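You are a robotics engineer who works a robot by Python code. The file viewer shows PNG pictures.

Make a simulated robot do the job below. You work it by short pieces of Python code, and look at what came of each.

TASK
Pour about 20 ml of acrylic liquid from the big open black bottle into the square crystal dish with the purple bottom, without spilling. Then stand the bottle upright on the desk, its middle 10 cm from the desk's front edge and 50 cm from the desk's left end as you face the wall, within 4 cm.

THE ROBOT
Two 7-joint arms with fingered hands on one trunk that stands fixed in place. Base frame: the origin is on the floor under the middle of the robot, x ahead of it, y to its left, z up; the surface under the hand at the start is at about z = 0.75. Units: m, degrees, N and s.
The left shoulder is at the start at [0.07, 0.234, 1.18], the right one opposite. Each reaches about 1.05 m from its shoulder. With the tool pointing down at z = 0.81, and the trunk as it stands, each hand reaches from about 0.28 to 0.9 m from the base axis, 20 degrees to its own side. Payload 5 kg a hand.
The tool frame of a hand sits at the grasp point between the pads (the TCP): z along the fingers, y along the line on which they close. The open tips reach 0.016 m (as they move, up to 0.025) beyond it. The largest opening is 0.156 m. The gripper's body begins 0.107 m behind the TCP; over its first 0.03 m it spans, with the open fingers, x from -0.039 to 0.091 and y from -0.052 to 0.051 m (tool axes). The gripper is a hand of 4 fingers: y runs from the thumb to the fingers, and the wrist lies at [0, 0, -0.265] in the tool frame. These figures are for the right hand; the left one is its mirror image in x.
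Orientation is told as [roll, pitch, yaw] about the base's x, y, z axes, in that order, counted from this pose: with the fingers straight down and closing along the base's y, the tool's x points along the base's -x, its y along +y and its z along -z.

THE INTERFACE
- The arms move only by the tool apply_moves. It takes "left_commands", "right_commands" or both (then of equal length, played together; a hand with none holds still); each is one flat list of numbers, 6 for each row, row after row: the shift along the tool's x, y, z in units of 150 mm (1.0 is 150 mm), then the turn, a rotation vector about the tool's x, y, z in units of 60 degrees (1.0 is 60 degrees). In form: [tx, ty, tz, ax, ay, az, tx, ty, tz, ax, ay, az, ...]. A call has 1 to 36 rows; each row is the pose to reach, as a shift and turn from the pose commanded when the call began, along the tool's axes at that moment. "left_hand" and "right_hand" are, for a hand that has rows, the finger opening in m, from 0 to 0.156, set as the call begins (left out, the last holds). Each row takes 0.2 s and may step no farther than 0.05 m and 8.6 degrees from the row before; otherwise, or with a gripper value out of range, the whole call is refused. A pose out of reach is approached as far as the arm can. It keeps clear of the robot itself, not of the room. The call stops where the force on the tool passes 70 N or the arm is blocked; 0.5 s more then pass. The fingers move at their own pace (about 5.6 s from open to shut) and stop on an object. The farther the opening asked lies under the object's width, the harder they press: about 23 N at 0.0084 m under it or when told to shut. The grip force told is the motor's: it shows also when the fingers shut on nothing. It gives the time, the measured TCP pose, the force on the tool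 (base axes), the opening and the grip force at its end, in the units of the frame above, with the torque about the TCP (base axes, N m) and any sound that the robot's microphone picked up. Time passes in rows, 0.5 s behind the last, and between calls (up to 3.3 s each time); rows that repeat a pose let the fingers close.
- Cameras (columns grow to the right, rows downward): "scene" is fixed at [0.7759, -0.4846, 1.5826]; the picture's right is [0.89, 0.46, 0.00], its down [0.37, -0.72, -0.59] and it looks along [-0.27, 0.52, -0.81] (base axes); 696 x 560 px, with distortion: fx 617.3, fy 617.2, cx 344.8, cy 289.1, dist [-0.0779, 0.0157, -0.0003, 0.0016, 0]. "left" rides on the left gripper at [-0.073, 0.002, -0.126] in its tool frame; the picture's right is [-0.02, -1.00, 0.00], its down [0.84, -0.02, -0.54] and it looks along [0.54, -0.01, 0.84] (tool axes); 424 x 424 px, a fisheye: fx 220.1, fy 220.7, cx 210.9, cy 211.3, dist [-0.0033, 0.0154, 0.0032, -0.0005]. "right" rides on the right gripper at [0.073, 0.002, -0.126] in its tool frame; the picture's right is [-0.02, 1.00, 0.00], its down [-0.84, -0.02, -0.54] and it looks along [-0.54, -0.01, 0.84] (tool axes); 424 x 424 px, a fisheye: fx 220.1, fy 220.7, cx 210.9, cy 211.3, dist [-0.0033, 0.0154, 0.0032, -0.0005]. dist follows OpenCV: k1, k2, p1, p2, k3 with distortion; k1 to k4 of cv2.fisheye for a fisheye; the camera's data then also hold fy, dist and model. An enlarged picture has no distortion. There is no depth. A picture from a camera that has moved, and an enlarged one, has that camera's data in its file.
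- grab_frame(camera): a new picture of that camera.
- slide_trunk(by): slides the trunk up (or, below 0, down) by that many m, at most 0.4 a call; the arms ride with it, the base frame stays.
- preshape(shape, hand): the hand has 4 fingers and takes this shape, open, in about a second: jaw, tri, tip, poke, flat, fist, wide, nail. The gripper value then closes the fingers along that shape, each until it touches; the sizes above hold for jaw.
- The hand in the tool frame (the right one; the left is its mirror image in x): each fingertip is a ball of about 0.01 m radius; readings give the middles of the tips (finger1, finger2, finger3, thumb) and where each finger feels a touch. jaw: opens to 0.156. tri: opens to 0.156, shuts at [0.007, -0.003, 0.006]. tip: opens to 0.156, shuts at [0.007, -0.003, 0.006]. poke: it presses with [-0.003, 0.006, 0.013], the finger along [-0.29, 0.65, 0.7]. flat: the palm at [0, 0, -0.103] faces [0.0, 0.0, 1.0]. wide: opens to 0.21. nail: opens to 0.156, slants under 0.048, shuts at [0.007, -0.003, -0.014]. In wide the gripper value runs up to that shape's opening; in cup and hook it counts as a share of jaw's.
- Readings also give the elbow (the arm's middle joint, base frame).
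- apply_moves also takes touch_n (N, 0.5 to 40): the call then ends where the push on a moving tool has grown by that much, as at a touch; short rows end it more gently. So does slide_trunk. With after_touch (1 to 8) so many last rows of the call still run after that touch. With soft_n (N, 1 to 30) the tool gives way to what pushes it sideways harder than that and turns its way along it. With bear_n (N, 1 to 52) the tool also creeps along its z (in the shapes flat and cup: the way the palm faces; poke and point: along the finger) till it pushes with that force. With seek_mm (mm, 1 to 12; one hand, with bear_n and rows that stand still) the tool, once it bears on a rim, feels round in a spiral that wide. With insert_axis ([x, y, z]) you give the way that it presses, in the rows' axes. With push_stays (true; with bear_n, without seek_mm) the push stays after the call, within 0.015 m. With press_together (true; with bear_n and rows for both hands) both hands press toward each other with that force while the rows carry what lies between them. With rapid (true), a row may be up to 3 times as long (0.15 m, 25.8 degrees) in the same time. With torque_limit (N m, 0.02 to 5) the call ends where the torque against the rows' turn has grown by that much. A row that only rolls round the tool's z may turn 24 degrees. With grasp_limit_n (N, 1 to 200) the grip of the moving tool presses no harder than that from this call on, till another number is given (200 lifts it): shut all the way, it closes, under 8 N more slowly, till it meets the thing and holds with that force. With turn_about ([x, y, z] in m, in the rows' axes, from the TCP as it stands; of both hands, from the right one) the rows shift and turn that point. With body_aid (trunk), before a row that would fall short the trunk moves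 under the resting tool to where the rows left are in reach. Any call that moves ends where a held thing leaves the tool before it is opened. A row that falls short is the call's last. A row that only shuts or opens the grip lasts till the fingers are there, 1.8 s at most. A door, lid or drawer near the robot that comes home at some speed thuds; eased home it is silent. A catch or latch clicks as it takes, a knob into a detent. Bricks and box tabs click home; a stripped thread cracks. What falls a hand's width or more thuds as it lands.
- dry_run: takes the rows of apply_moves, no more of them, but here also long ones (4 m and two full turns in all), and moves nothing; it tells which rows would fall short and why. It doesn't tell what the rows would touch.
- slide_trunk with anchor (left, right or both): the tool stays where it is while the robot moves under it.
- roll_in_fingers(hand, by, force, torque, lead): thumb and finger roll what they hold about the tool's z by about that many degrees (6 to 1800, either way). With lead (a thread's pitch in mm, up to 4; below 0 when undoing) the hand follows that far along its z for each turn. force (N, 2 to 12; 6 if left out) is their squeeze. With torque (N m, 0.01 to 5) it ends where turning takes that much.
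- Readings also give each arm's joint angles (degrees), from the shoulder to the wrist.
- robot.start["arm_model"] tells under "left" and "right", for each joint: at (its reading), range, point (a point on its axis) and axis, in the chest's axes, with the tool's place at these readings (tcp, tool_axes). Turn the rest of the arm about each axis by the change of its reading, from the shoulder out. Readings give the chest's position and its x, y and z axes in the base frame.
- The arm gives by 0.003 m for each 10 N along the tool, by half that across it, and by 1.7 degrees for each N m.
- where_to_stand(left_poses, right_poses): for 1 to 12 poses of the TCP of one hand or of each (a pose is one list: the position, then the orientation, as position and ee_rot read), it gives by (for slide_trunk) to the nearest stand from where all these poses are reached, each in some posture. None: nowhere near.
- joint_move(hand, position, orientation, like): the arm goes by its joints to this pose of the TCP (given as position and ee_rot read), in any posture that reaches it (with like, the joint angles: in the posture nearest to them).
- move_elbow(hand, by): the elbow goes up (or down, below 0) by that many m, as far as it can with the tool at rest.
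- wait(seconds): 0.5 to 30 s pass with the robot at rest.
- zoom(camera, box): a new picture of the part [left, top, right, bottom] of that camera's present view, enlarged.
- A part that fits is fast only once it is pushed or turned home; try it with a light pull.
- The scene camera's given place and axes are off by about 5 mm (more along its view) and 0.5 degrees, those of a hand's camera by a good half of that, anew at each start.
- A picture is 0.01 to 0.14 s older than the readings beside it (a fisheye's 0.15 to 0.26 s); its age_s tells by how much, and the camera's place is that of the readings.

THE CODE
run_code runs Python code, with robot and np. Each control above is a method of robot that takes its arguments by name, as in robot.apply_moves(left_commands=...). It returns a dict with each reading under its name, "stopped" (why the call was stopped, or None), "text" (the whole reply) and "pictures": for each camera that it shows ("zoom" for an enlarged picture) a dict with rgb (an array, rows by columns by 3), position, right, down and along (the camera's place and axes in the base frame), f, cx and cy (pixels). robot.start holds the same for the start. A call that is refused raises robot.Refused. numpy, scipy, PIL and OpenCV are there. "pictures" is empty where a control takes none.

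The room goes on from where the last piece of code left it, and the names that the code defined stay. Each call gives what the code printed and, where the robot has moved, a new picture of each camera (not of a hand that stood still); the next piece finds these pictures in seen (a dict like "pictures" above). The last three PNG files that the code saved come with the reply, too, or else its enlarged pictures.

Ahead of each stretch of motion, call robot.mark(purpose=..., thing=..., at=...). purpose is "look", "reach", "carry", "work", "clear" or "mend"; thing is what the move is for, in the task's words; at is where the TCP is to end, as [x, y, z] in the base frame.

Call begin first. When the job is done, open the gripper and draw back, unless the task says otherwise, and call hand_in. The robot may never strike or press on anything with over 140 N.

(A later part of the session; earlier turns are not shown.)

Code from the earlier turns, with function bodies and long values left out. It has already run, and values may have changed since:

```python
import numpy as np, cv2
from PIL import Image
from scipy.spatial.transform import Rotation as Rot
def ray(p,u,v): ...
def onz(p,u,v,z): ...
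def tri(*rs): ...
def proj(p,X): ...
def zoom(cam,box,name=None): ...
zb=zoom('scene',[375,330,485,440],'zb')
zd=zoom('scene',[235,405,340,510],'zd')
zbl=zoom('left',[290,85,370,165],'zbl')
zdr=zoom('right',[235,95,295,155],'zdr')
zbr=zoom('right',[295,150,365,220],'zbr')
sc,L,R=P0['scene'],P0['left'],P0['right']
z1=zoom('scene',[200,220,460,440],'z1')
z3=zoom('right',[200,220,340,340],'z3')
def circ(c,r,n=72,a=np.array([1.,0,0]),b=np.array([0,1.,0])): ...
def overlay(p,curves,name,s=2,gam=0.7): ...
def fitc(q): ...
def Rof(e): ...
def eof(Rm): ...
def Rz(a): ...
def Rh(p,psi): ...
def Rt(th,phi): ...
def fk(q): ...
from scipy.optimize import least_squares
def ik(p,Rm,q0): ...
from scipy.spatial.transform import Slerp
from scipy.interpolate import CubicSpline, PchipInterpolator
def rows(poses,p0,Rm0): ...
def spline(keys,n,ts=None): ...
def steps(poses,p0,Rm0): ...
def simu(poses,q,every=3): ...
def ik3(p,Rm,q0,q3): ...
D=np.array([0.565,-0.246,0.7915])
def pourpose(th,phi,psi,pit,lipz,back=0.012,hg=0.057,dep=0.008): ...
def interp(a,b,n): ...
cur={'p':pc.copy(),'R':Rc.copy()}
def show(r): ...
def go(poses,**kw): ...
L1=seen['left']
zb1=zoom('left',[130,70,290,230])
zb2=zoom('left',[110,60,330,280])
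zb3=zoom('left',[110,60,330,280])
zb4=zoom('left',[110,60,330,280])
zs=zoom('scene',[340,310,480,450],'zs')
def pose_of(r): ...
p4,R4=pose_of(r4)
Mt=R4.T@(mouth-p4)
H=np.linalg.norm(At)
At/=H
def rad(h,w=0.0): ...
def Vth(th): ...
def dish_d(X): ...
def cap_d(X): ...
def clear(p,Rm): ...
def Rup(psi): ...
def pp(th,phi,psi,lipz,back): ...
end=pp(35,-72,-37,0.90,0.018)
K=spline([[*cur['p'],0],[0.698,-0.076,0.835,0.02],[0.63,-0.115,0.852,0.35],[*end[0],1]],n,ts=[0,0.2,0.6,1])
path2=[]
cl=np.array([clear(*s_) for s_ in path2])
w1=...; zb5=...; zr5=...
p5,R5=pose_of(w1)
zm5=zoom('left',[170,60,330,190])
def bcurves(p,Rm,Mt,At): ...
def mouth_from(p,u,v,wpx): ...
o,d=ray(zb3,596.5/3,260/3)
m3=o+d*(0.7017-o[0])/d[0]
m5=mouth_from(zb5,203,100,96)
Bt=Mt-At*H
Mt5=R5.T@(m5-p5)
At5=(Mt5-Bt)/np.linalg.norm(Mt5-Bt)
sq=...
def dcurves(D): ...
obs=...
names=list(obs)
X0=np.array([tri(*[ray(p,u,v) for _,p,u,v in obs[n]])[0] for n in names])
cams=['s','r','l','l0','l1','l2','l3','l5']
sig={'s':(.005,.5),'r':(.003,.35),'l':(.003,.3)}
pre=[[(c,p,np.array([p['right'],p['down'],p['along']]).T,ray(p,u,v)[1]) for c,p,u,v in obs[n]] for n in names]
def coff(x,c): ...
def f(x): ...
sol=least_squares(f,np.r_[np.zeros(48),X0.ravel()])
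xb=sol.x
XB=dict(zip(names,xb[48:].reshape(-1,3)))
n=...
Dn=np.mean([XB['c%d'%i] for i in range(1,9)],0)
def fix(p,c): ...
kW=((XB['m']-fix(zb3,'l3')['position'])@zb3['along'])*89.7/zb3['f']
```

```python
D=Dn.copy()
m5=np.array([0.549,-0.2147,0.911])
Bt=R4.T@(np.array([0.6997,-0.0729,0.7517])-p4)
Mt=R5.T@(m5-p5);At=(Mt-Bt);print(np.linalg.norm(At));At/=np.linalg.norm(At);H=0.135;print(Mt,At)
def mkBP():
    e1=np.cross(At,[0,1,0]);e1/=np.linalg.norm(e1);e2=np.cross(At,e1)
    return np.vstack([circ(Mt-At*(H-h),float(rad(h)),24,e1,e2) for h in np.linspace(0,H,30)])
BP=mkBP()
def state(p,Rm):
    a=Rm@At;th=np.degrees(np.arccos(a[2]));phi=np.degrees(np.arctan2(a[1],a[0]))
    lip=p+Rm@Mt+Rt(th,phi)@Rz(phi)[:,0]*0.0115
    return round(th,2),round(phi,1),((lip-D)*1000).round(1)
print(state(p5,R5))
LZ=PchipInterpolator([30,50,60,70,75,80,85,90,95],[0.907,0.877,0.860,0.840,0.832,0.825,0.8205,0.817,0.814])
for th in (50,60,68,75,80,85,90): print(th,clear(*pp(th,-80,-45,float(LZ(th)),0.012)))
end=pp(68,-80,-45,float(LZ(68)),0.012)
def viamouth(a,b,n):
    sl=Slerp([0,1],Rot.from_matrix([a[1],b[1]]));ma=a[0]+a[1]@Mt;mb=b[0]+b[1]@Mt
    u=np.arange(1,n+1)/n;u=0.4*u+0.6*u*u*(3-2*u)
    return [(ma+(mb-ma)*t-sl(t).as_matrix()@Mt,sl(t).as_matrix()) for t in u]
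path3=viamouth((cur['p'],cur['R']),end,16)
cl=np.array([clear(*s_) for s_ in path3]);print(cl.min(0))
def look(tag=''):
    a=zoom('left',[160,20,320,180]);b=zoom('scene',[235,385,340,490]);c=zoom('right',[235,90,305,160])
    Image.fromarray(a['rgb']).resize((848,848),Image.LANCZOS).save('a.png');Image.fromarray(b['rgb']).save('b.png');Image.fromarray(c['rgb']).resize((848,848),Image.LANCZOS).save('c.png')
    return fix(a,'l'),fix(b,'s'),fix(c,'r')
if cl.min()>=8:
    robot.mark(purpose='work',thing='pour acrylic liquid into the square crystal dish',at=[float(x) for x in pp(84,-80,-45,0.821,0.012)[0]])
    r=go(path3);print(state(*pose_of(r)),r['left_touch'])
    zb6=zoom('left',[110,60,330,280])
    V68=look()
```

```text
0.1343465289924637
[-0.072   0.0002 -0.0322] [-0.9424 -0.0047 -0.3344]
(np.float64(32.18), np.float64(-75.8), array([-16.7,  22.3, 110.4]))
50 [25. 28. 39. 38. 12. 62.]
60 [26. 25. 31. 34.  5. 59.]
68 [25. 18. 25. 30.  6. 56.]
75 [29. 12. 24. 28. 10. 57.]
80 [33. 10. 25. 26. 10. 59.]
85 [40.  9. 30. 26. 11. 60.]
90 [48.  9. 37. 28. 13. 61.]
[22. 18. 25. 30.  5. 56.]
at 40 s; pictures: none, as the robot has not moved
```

```python
LZ=PchipInterpolator([30,50,60,70,75,80,85,90,95],[0.907,0.880,0.864,0.845,0.834,0.8255,0.8205,0.817,0.814])
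end=pp(69,-80,-45,float(LZ(69)),0.012)
path3=viamouth((cur['p'],cur['R']),end,16)
cl=np.array([clear(*s_) for s_ in path3]);print(cl.min(0))
assert cl.min()>=7
robot.mark(purpose='work',thing='pour acrylic liquid into the square crystal dish',at=[float(x) for x in pp(84,-80,-45,0.821,0.012)[0]])
r=go(path3);print(state(*pose_of(r)),r['left_touch'])
zb6=zoom('left',[110,60,330,280])
V68=look();r6=r
```

```text
[25. 21. 28. 34.  7. 59.]
{'stopped': None, 'clock': 43.3, 'left_position': [0.5541, -0.1597, 0.8237], 'left_ee_rot': [32.5, -4.9, -68.5], 'left_force': [0.4, 0.1, -1.3], 'left_ft_torque': [-0.04, -0.02, -0.03], 'left_opening': 0.0449, 'left_grasp_force': 17.6, 'left_joint angles': [112.8, -9.7, -123.2, 87.7, -97.5, 65.7, -57.4], 'left_elbow': [0.3911, 0.145, 1.2973], 'chest position': [0.0012, 0.0005, 1.1803]}
err mm [-1.9 -0.1 -0.8] deg [-0.02 -0.11  0.19]
(np.float64(68.96), np.float64(-79.8), array([-3.8, 11.8, 51.8])) [[-0.0212, 0.0254, 0.0018], [0.0224, 0.0287, 0.0058], [0.0217, -0.0271, 0.0062], [-0.0211, -0.0257, -0.0036]]
at 44 s; pictures: scene, left, a.png, b.png, c.png
```

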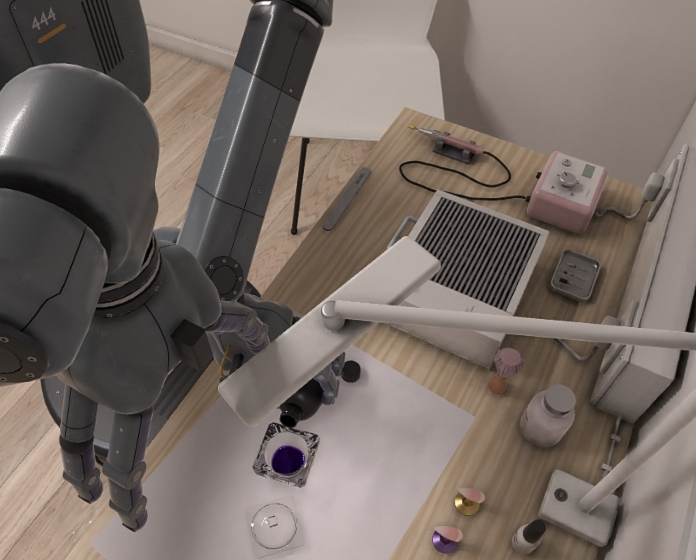

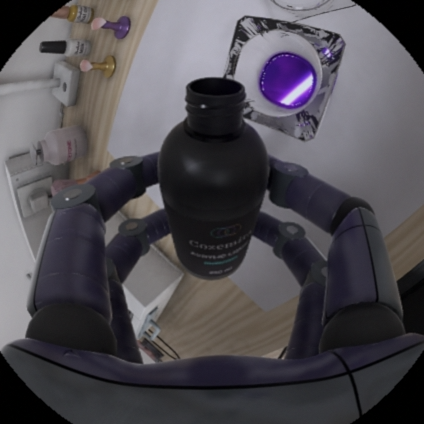

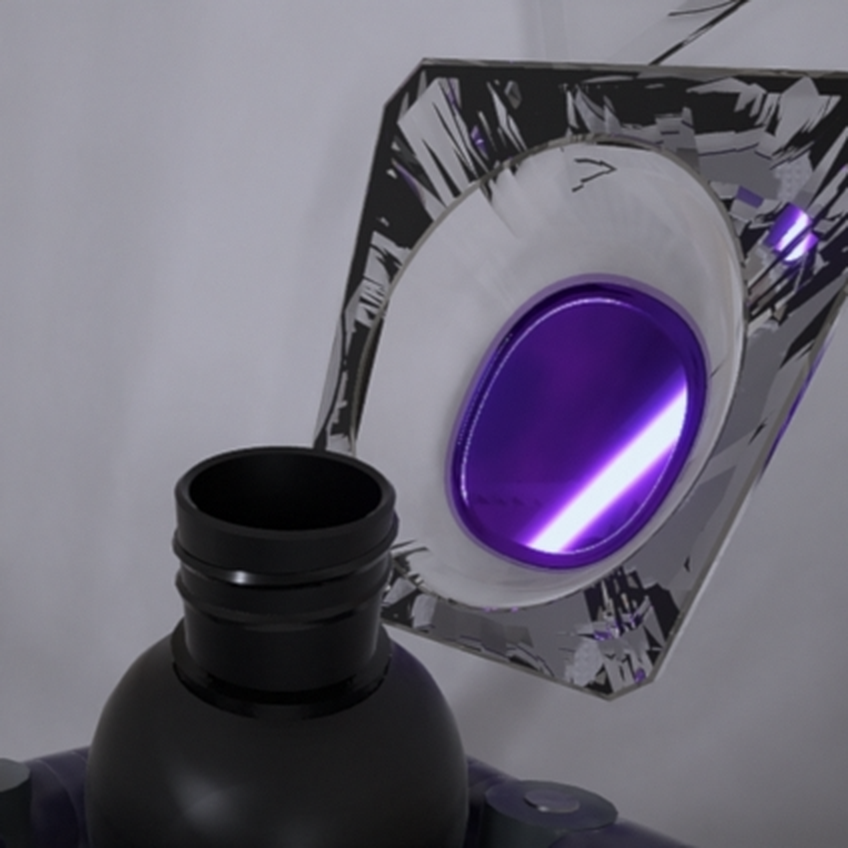

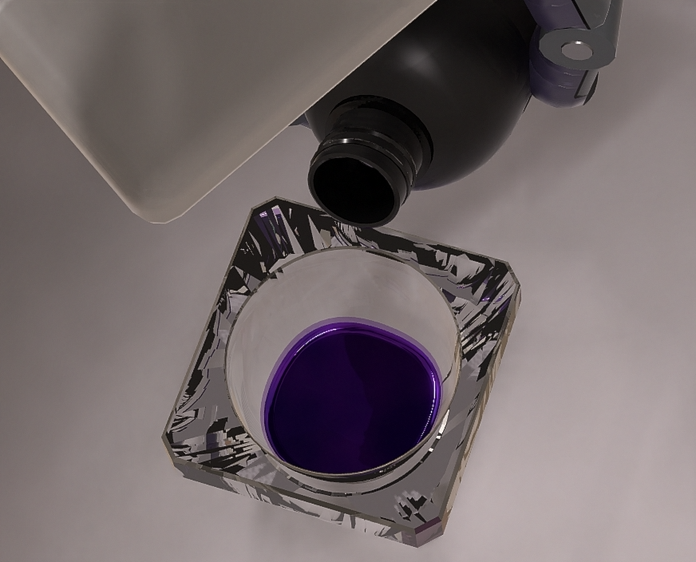

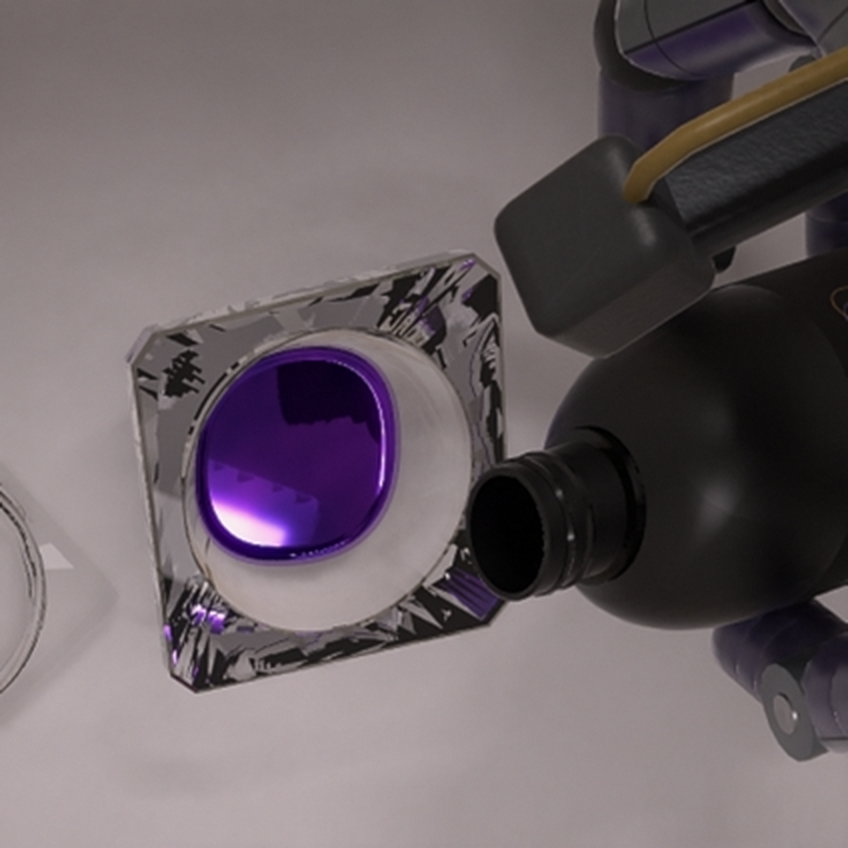

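```python
a,b,c=V68;p6,R6=pose_of(r6)
m6,e=tri(ray(a,143,246),ray(b,354,189),ray(c,507/2,536/2));print(m6,e,'pred',p6+R6@Mt)
for n,(ua,ub,uc) in {'c1':((422,58),(415,531),(168,675)),'c2':((386,103),(441,517),(195,693)),'c5':((610,701),(277,197),(502,274)),'c7':((654,681),(252,210),(474,253))}.items():
    print(n,tri(ray(a,ua[0]/2,ua[1]/2),ray(b,*ub),ray(c,uc[0]/2,uc[1]/2)),XB[n])
def rect(p,z,half=0.04,N=640):
    g=(np.arange(N)+.5)/N*2*half-half
    U,Vv=np.meshgrid(g,g)
    X=np.c_[U.ravel(),-Vv.ravel(),np.zeros(N*N)]@Rz(11).T+[D[0],D[1],z]
    q=proj(p,X).astype(np.float32).reshape(N,N,2)
    return cv2.remap(p['rgb'],q[...,0],q[...,1],cv2.INTER_CUBIC)
def purple_contour(p,th=45):
    im=p['rgb'].astype(int);m=((im[...,2]-im[...,1])>th*0.5).astype(np.uint8)
    m=cv2.morphologyEx(m,cv2.MORPH_CLOSE,np.ones((5,5),np.uint8))
    cs,_=cv2.findContours(m,cv2.RETR_EXTERNAL,cv2.CHAIN_APPROX_NONE);return max(cs,key=cv2.contourArea)[:,0]
for z in (0.758,0.761,0.764,0.767):
    out=[]
    for p in (a,b,c):
        q=np.array([onz(p,u,v,z) for u,v in purple_contour(p)[::4]])[:,:2]*1000
        M=cv2.moments(q.astype(np.float32));out.append((round(M['m10']/M['m00']-D[0]*1000,1),round(M['m01']/M['m00']-D[1]*1000,1),round(M['m00'])))
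    print(z,out)
Image.fromarray(np.vstack([np.hstack([rect(p,z,N=480) for p in (a,b,c)]) for z in (0.762,D[2])])).save('o1.png')
```

```text
[ 0.5656 -0.2294  0.8596] [0.0009798628292872543, 0.0007295282834553881, 0.0003685837137238432] pred [ 0.5636 -0.2306  0.857 ]
c1 (array([ 0.6063, -0.2769,  0.7957]), [0.00030883400919241123, 0.0005616776738338237, 0.00032956720071677253]) [ 0.6063 -0.2762  0.794 ]
c2 (array([ 0.6101, -0.271 ,  0.7956]), [0.0008292295539985832, 0.0007278681491838849, 0.00015641249787428895]) [ 0.6104 -0.2702  0.794 ]
c5 (array([ 0.5302, -0.2175,  0.7949]), [0.0006733521926092833, 0.00033467761693279854, 0.00044299534140797704]) [ 0.53   -0.217   0.7947]
c7 (array([ 0.5263, -0.2235,  0.7949]), [0.0005638309323245953, 0.0002831582688475837, 0.00040688053983884006]) [ 0.5263 -0.223   0.7951]
0.758 [(np.float64(2.4), np.float64(-1.4), 1859), (np.float64(-3.0), np.float64(3.0), 1556), (np.float64(1.6), np.float64(1.1), 1682)]
0.761 [(np.float64(1.5), np.float64(-1.3), 1797), (np.float64(-2.2), np.float64(2.1), 1545), (np.float64(1.1), np.float64(0.4), 1661)]
0.764 [(np.float64(0.6), np.float64(-1.2), 1736), (np.float64(-1.5), np.float64(1.3), 1533), (np.float64(0.6), np.float64(-0.2), 1641)]
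0.767 [(np.float64(-0.2), np.float64(-1.1), 1677), (np.float64(-0.7), np.float64(0.4), 1522), (np.float64(0.0), np.float64(-0.9), 1620)]
at 44 s; pictures: o1.png
```

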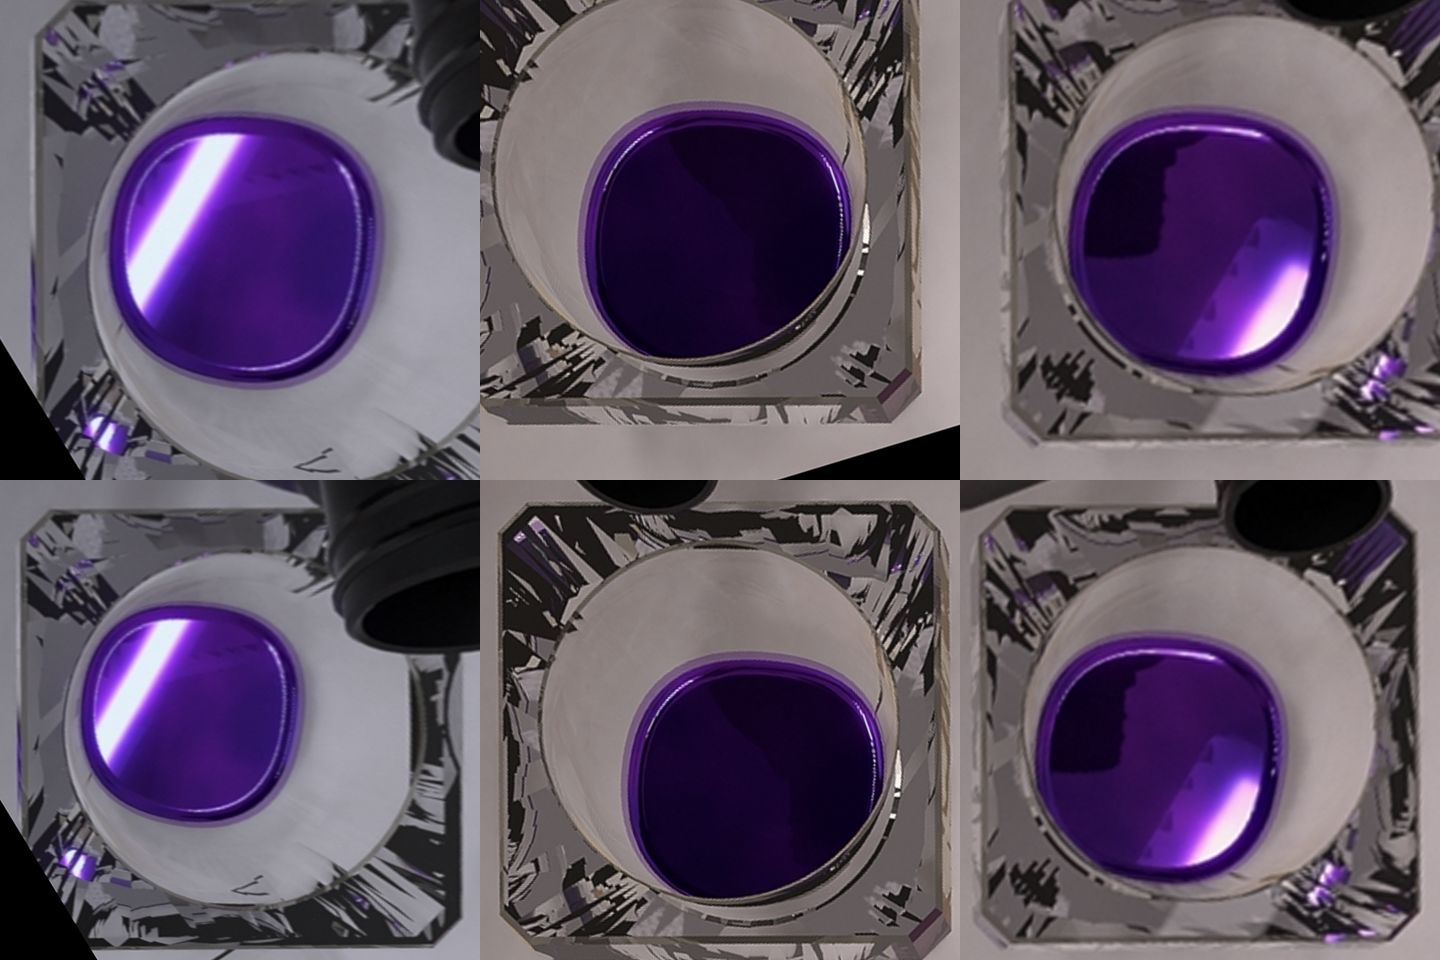

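```python
W=[]
for i in range(2):
    w=robot.wait(seconds=30);W.append(w['left_mean force']);print(w['left_mean force'],w['right_mean force'],state(*pose_of(w)),w['left_opening'])
zb7=zoom('left',[110,60,330,280])
def shift(p,q,box):
    x0,y0,x1,y1=box;A=cv2.cvtColor(p['rgb'],cv2.COLOR_RGB2GRAY).astype(np.float32);B=cv2.cvtColor(q['rgb'],cv2.COLOR_RGB2GRAY).astype(np.float32)
    out=[]
    for I in (A,B):
        m=I[y0:y1,x0:x1]<55;ys,xs=np.nonzero(m);out.append((xs.min()+x0,ys.min()+y0,m.sum()))
    return out
print(shift(zb5,zb6,(140,65,205,110)),shift(zb6,zb7,(140,65,205,110)))
def look():
    a=zoom('left',[180,20,350,190]);b=zoom('scene',[235,395,340,500]);c=zoom('right',[235,90,305,160])
    Image.fromarray(a['rgb']).resize((848,848),Image.LANCZOS).save('a.png');Image.fromarray((255*(b['rgb']/255.)**0.65).astype(np.uint8)).save('b.png');Image.fromarray((255*(c['rgb']/255.)**0.65).astype(np.uint8)).resize((636,636),Image.LANCZOS).save('c.png')
    return fix(a,'l'),fix(b,'s'),fix(c,'r')
V69=look()
```

```text
[0.01, 0.04, -1.54] [0.01, -0.01, 0.01] (np.float64(68.98), np.float64(-79.9), array([-3.9, 11.5, 52.1])) 0.0449
[0.01, -0.02, -1.6] [-0.05, -0.04, -0.02] (np.float64(68.98), np.float64(-79.9), array([-3.9, 11.5, 52.1])) 0.0449
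[(np.int64(156), np.int64(81), np.int64(1255)), (np.int64(151), np.int64(81), np.int64(1369))] [(np.int64(151), np.int64(81), np.int64(1369)), (np.int64(151), np.int64(81), np.int64(1358))]
at 104 s; pictures: scene, a.png, b.png, c.png
```

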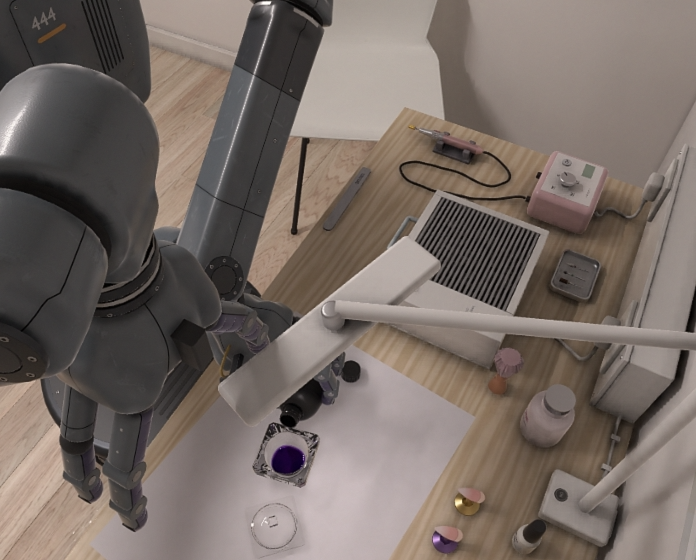

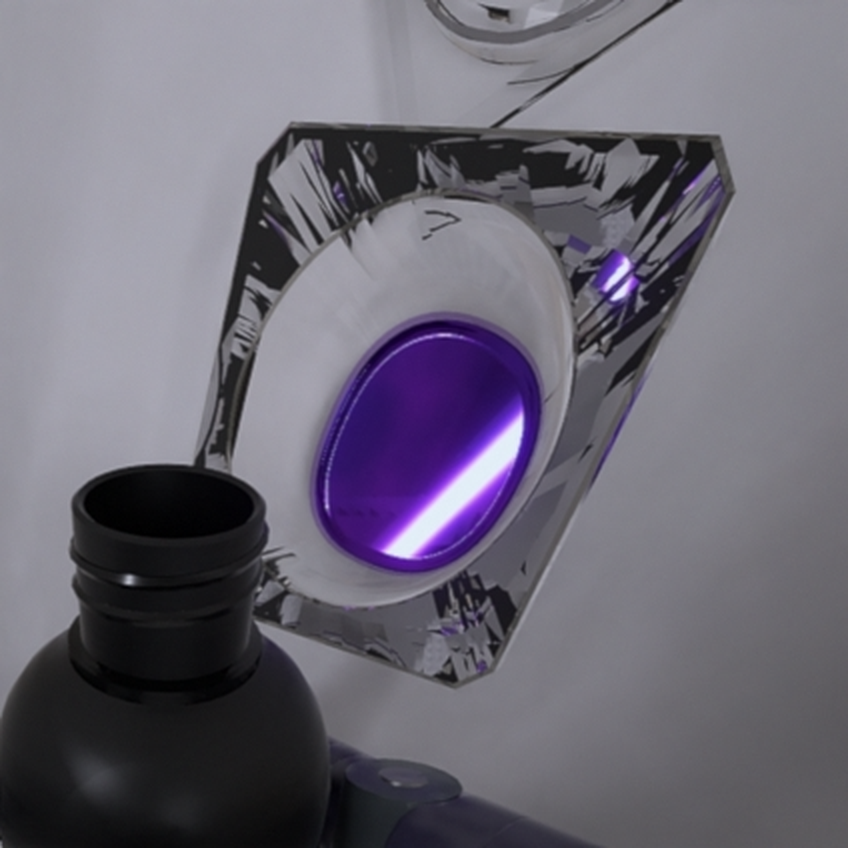

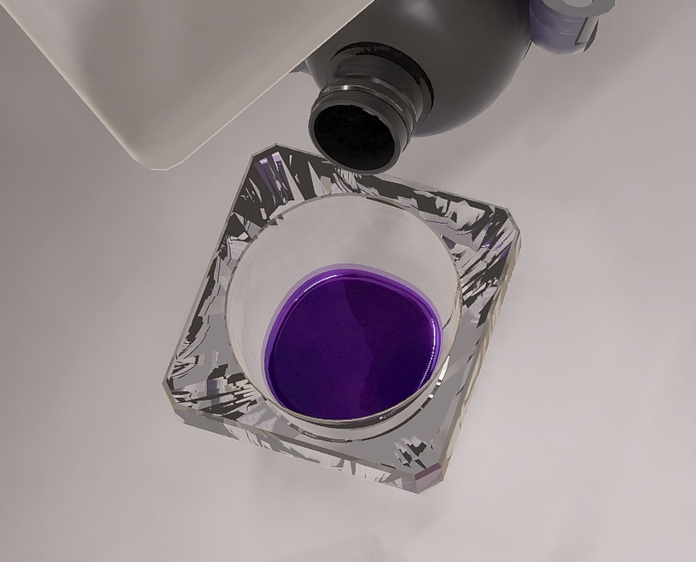

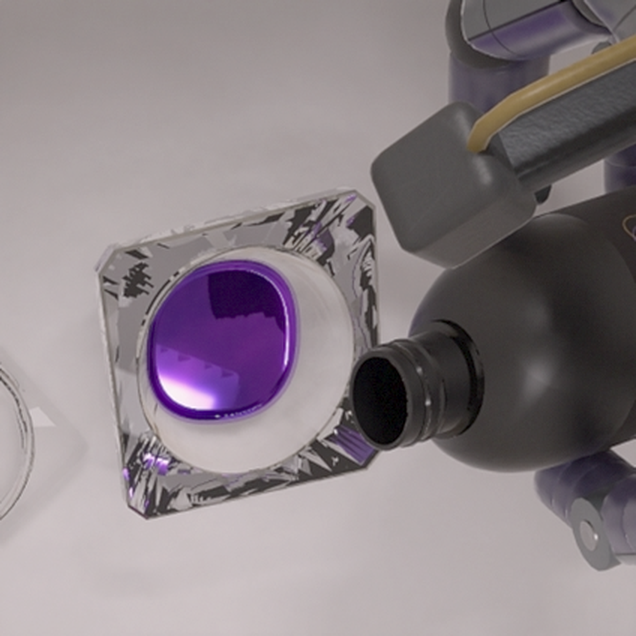

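```python
Mt=Mt+0.7*(R6.T@(m6-p6)-Mt);BP=mkBP()
TH=[69.]
def tilt(th,n):
    ts=TH[0]+(th-TH[0])*np.arange(1,n+1)/n
    ps=[pp(t,-80,-45,float(LZ(t)),0.011) for t in ts]
    print('clear',np.array([clear(*s_) for s_ in ps]).min(0))
    r=go(ps);TH[0]=th;print(state(*pose_of(r)),[l for l in r['text'].split('\n') if 'sound' in l or 'hear' in l]);return r
r=tilt(75,8)
V75=look()
```

```text
clear [31. 14. 26. 28.  6. 58.]
{'stopped': None, 'clock': 106.0, 'left_position': [0.5529, -0.1583, 0.8183], 'left_ee_rot': [33.8, 0.9, -68.5], 'left_force': [-1.1, 1.3, -1.3], 'left_ft_torque': [-0.01, 0.01, 0.0], 'left_opening': 0.0449, 'left_grasp_force': 18.1, 'left_joint angles': [108.9, -11.5, -121.5, 83.3, -98.1, 72.6, -62.1], 'left_elbow': [0.3924, 0.1335, 1.2734], 'chest position': [0.0009, 0.0004, 1.1801]}
err mm [-1.5  1.   0.7] deg [-0.05 -0.26  0.22]
(np.float64(74.9), np.float64(-79.8), array([-3.2, 11.9, 40.3])) []
at 107 s; pictures: scene, left, a.png, b.png, c.png
```

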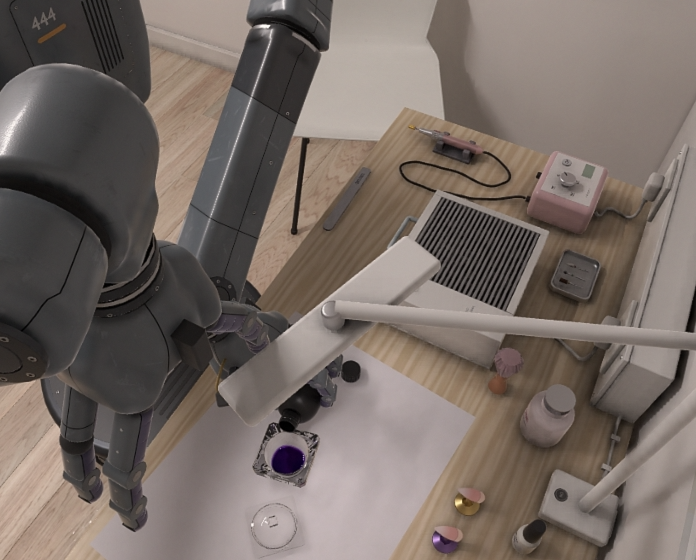

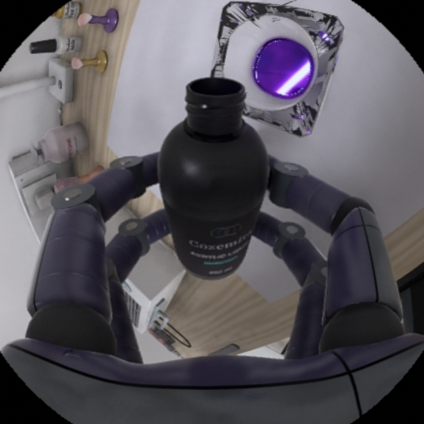

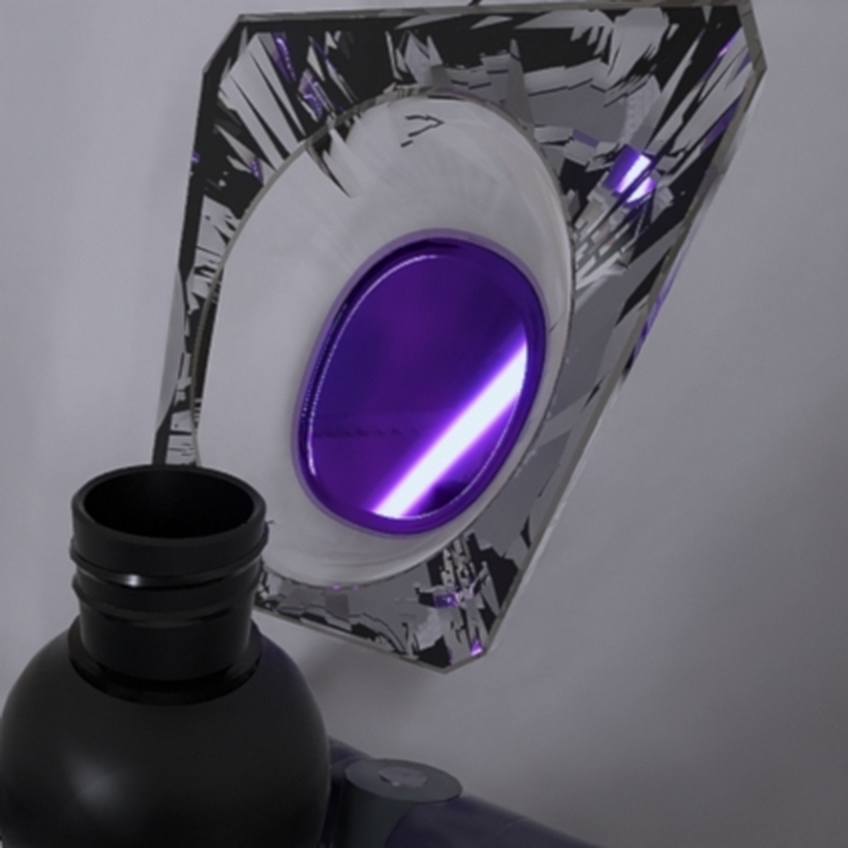

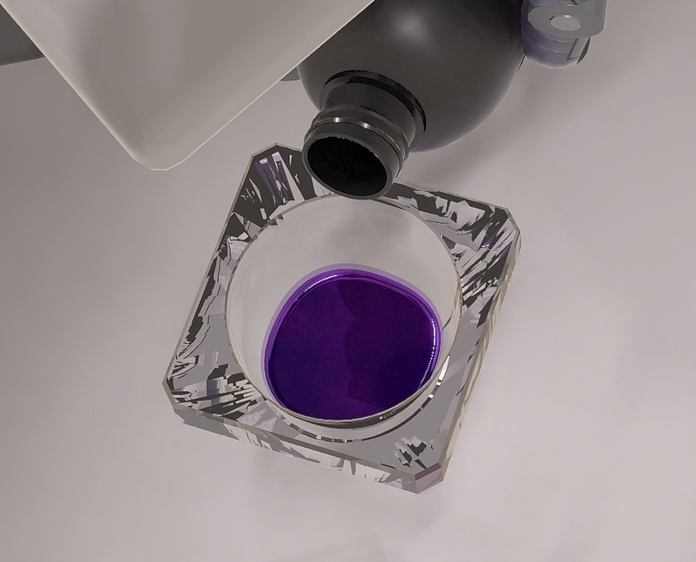

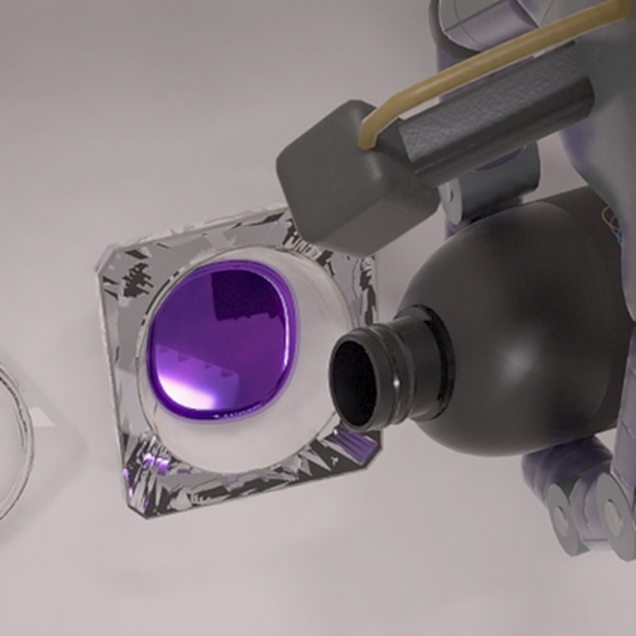

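```python
def look():
    a=zoom('left',[180,5,335,160]);b=zoom('scene',[235,395,340,500]);c=zoom('right',[235,90,305,160])
    Image.fromarray((255*(a['rgb']/255.)**0.75).astype(np.uint8)).resize((848,848),Image.LANCZOS).save('a.png');Image.fromarray((255*(b['rgb']/255.)**0.65).astype(np.uint8)).save('b.png');Image.fromarray((255*(c['rgb']/255.)**0.65).astype(np.uint8)).resize((636,636),Image.LANCZOS).save('c.png')
    return fix(a,'l'),fix(b,'s'),fix(c,'r')
r=tilt(77.5,5)
V77=look()
```

```text
clear [31. 11. 26. 26.  9. 58.]
{'stopped': None, 'clock': 108.1, 'left_position': [0.5532, -0.1582, 0.8178], 'left_ee_rot': [33.8, 3.4, -68.5], 'left_force': [0.3, 0.4, -1.6], 'left_ft_torque': [0.01, -0.03, 0.01], 'left_opening': 0.0449, 'left_grasp_force': 18.0, 'left_joint angles': [105.7, -11.2, -119.2, 81.2, -100.1, 76.9, -65.1], 'left_elbow': [0.4005, 0.1369, 1.2568], 'chest position': [0.0011, 0.0004, 1.1801]}
err mm [-1.1  0.5  1.4] deg [-0.18  0.21  0.22]
(np.float64(77.36), np.float64(-79.7), array([-2.6, 11.4, 36.5])) []
at 109 s; pictures: scene, a.png, b.png, c.png
```

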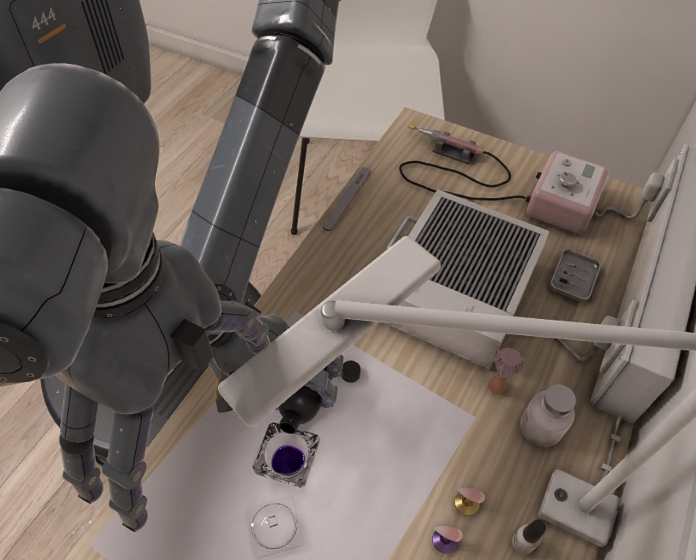

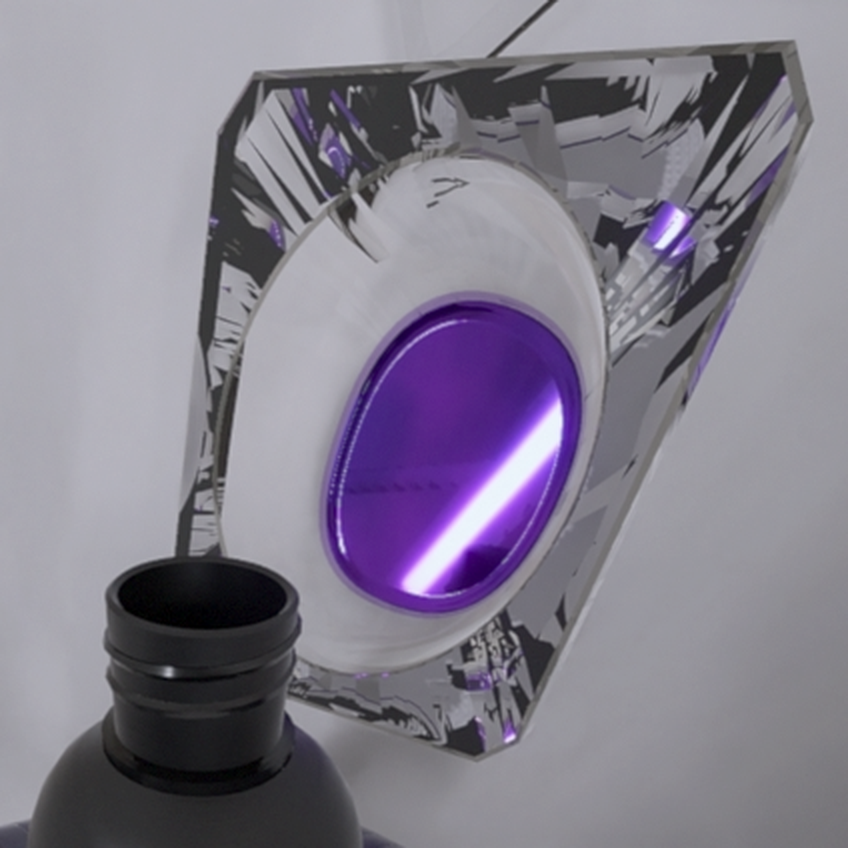

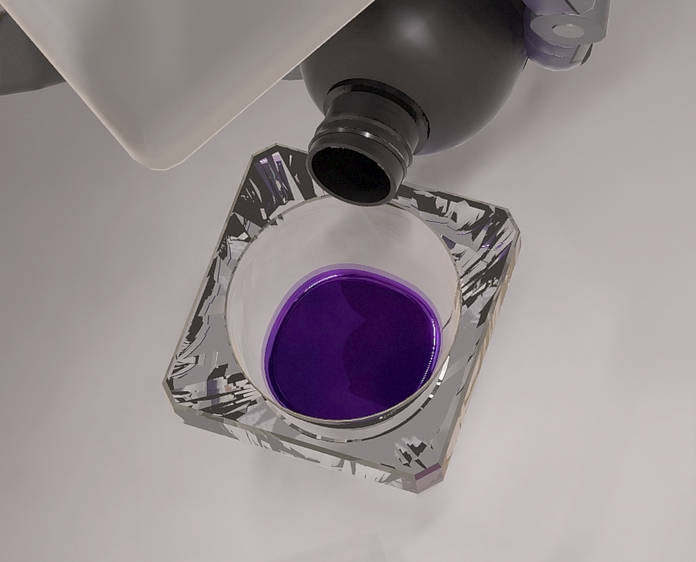

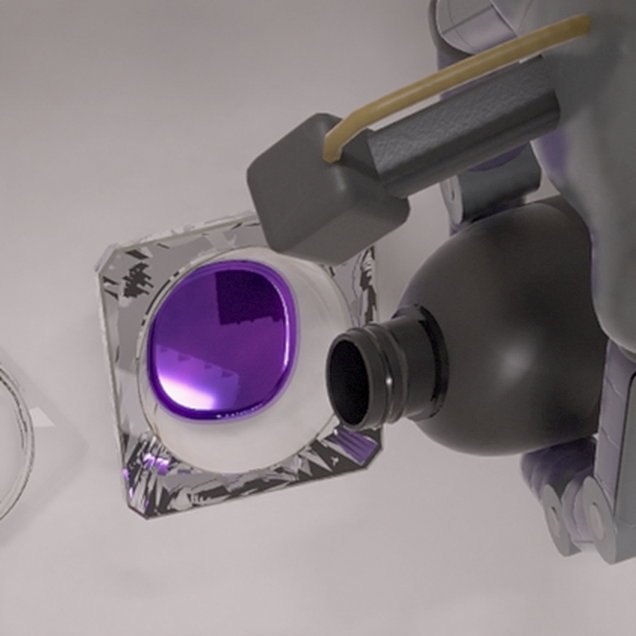

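```python
r=tilt(79.2,4)
V79=look()
```

```text
clear [32. 10. 26. 25.  8. 58.]
{'stopped': None, 'clock': 110.0, 'left_position': [0.5535, -0.1582, 0.8159], 'left_ee_rot': [34.5, 5.0, -68.5], 'left_force': [0.6, 0.6, -1.4], 'left_ft_torque': [0.01, 0.0, -0.03], 'left_opening': 0.0449, 'left_grasp_force': 18.3, 'left_joint angles': [105.5, -12.3, -119.6, 80.1, -99.8, 78.1, -65.8], 'left_elbow': [0.3999, 0.129, 1.2542], 'chest position': [0.0009, 0.0002, 1.1801]}
err mm [-0.7  0.1 -0. ] deg [-0.11 -0.15  0.17]
(np.float64(79.06), np.float64(-79.9), array([-2.5, 11. , 32.3])) []
at 110 s; pictures: scene, a.png, b.png, c.png
```

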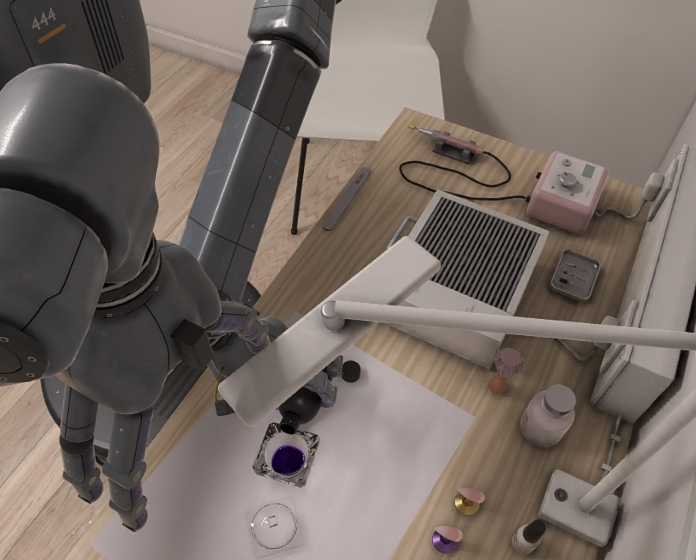

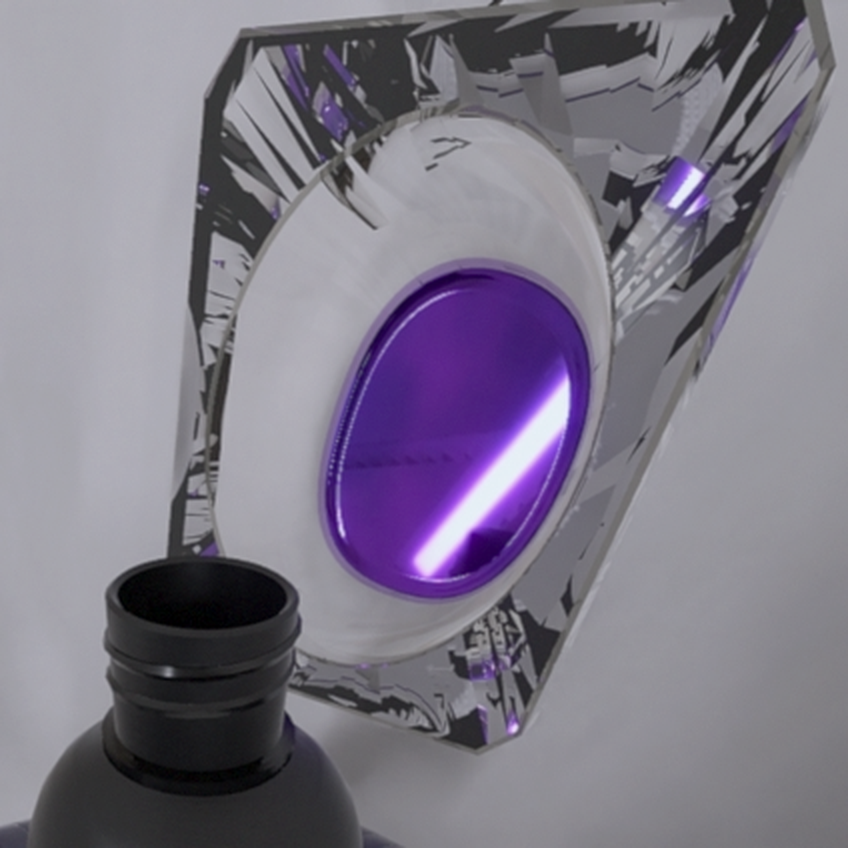

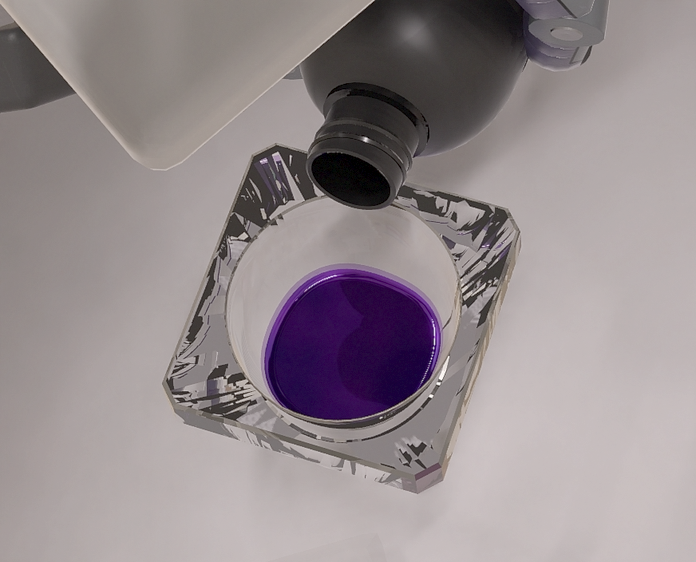

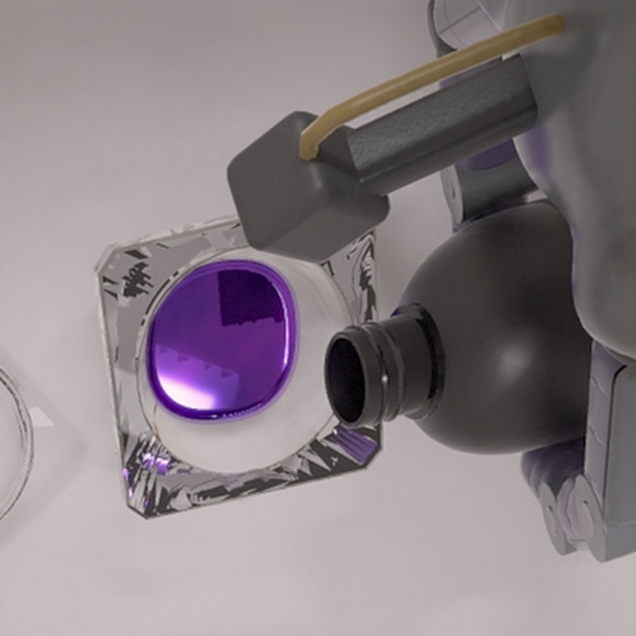

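```python
r=tilt(80.7,4)
V80=look()
```

```text
clear [33.  9. 26. 24.  9. 58.]
{'stopped': None, 'clock': 111.4, 'left_position': [0.5539, -0.1582, 0.8161], 'left_ee_rot': [34.4, 6.5, -68.5], 'left_force': [-0.2, -1.0, -1.0], 'left_ft_torque': [-0.03, -0.01, 0.0], 'left_opening': 0.0449, 'left_grasp_force': 17.9, 'left_joint angles': [105.2, -12.9, -119.7, 78.8, -99.0, 79.1, -67.5], 'left_elbow': [0.399, 0.1272, 1.2525], 'chest position': [0.001, 0.0004, 1.1801]}
err mm [-0.3 -0.1  0.1] deg [-0.23  0.23  0.18]
(np.float64(80.51), np.float64(-79.8), array([-1.9, 10.8, 30.5])) []
at 112 s; pictures: scene, a.png, b.png, c.png
```

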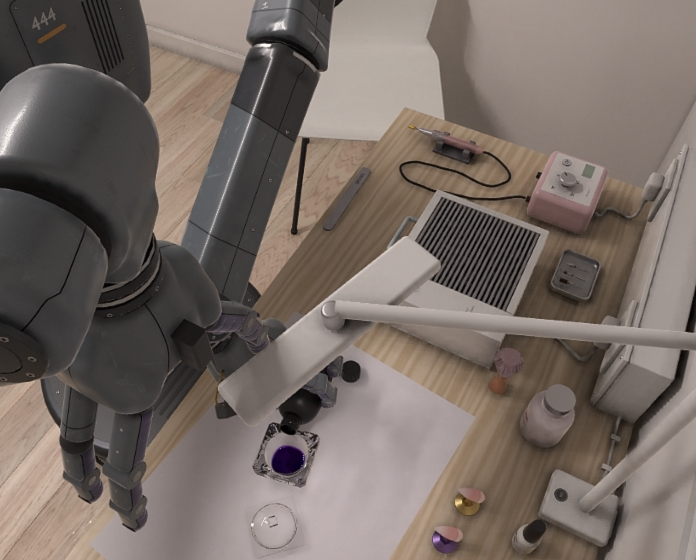

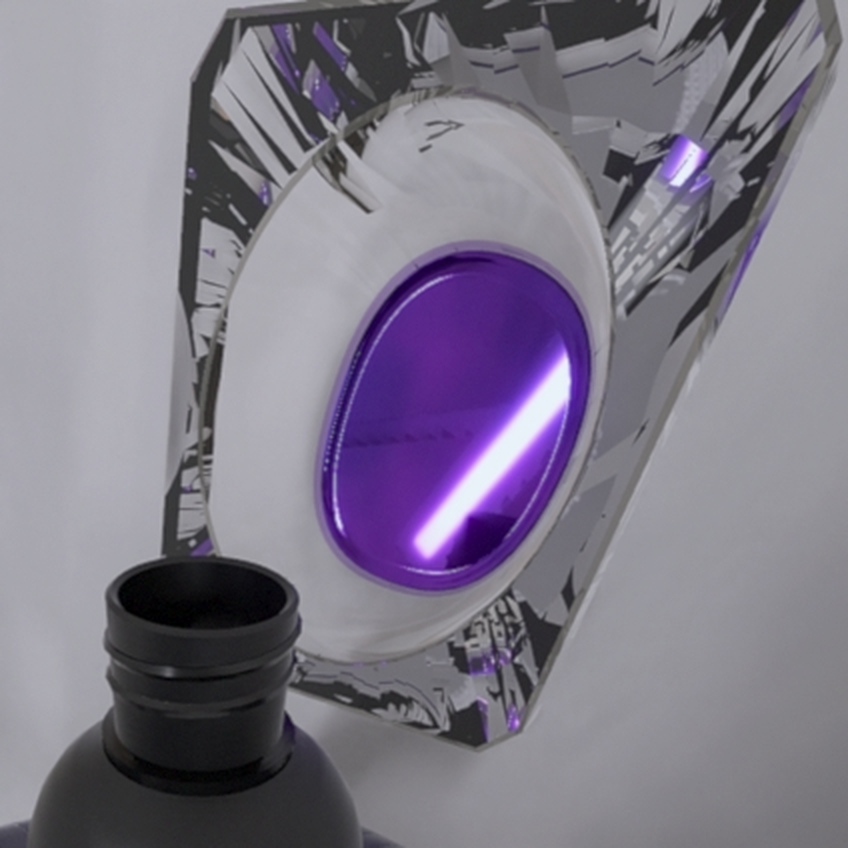

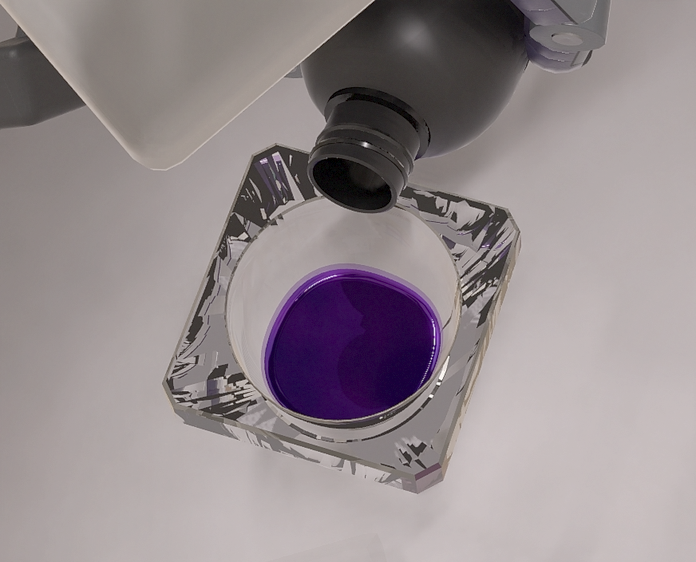

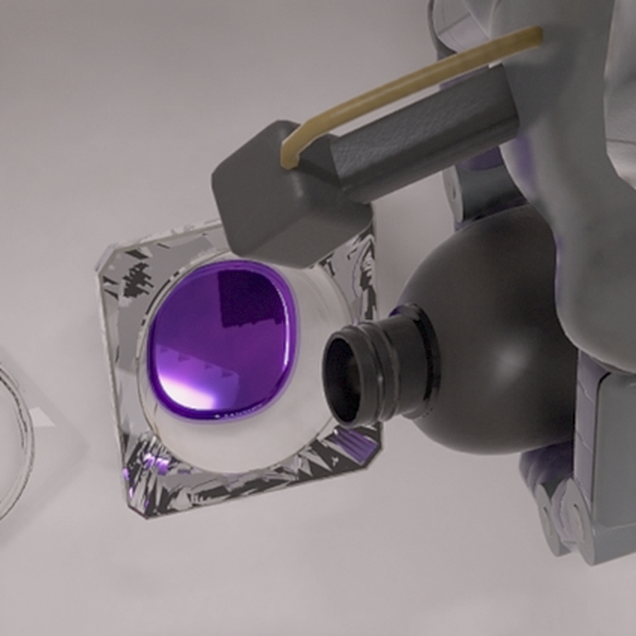

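```python
def mouthpic():
    m=zoom('scene',[268,410,308,450]);Image.fromarray((255*(m['rgb']/255.)**0.45).astype(np.uint8)).save('m.png')
    m2=zoom('left',[180,55,260,135]);Image.fromarray((255*(m2['rgb']/255.)**0.45).astype(np.uint8)).resize((636,636),Image.LANCZOS).save('m2.png')
mouthpic()
```

```text
at 112 s; pictures: m.png, m2.png
```

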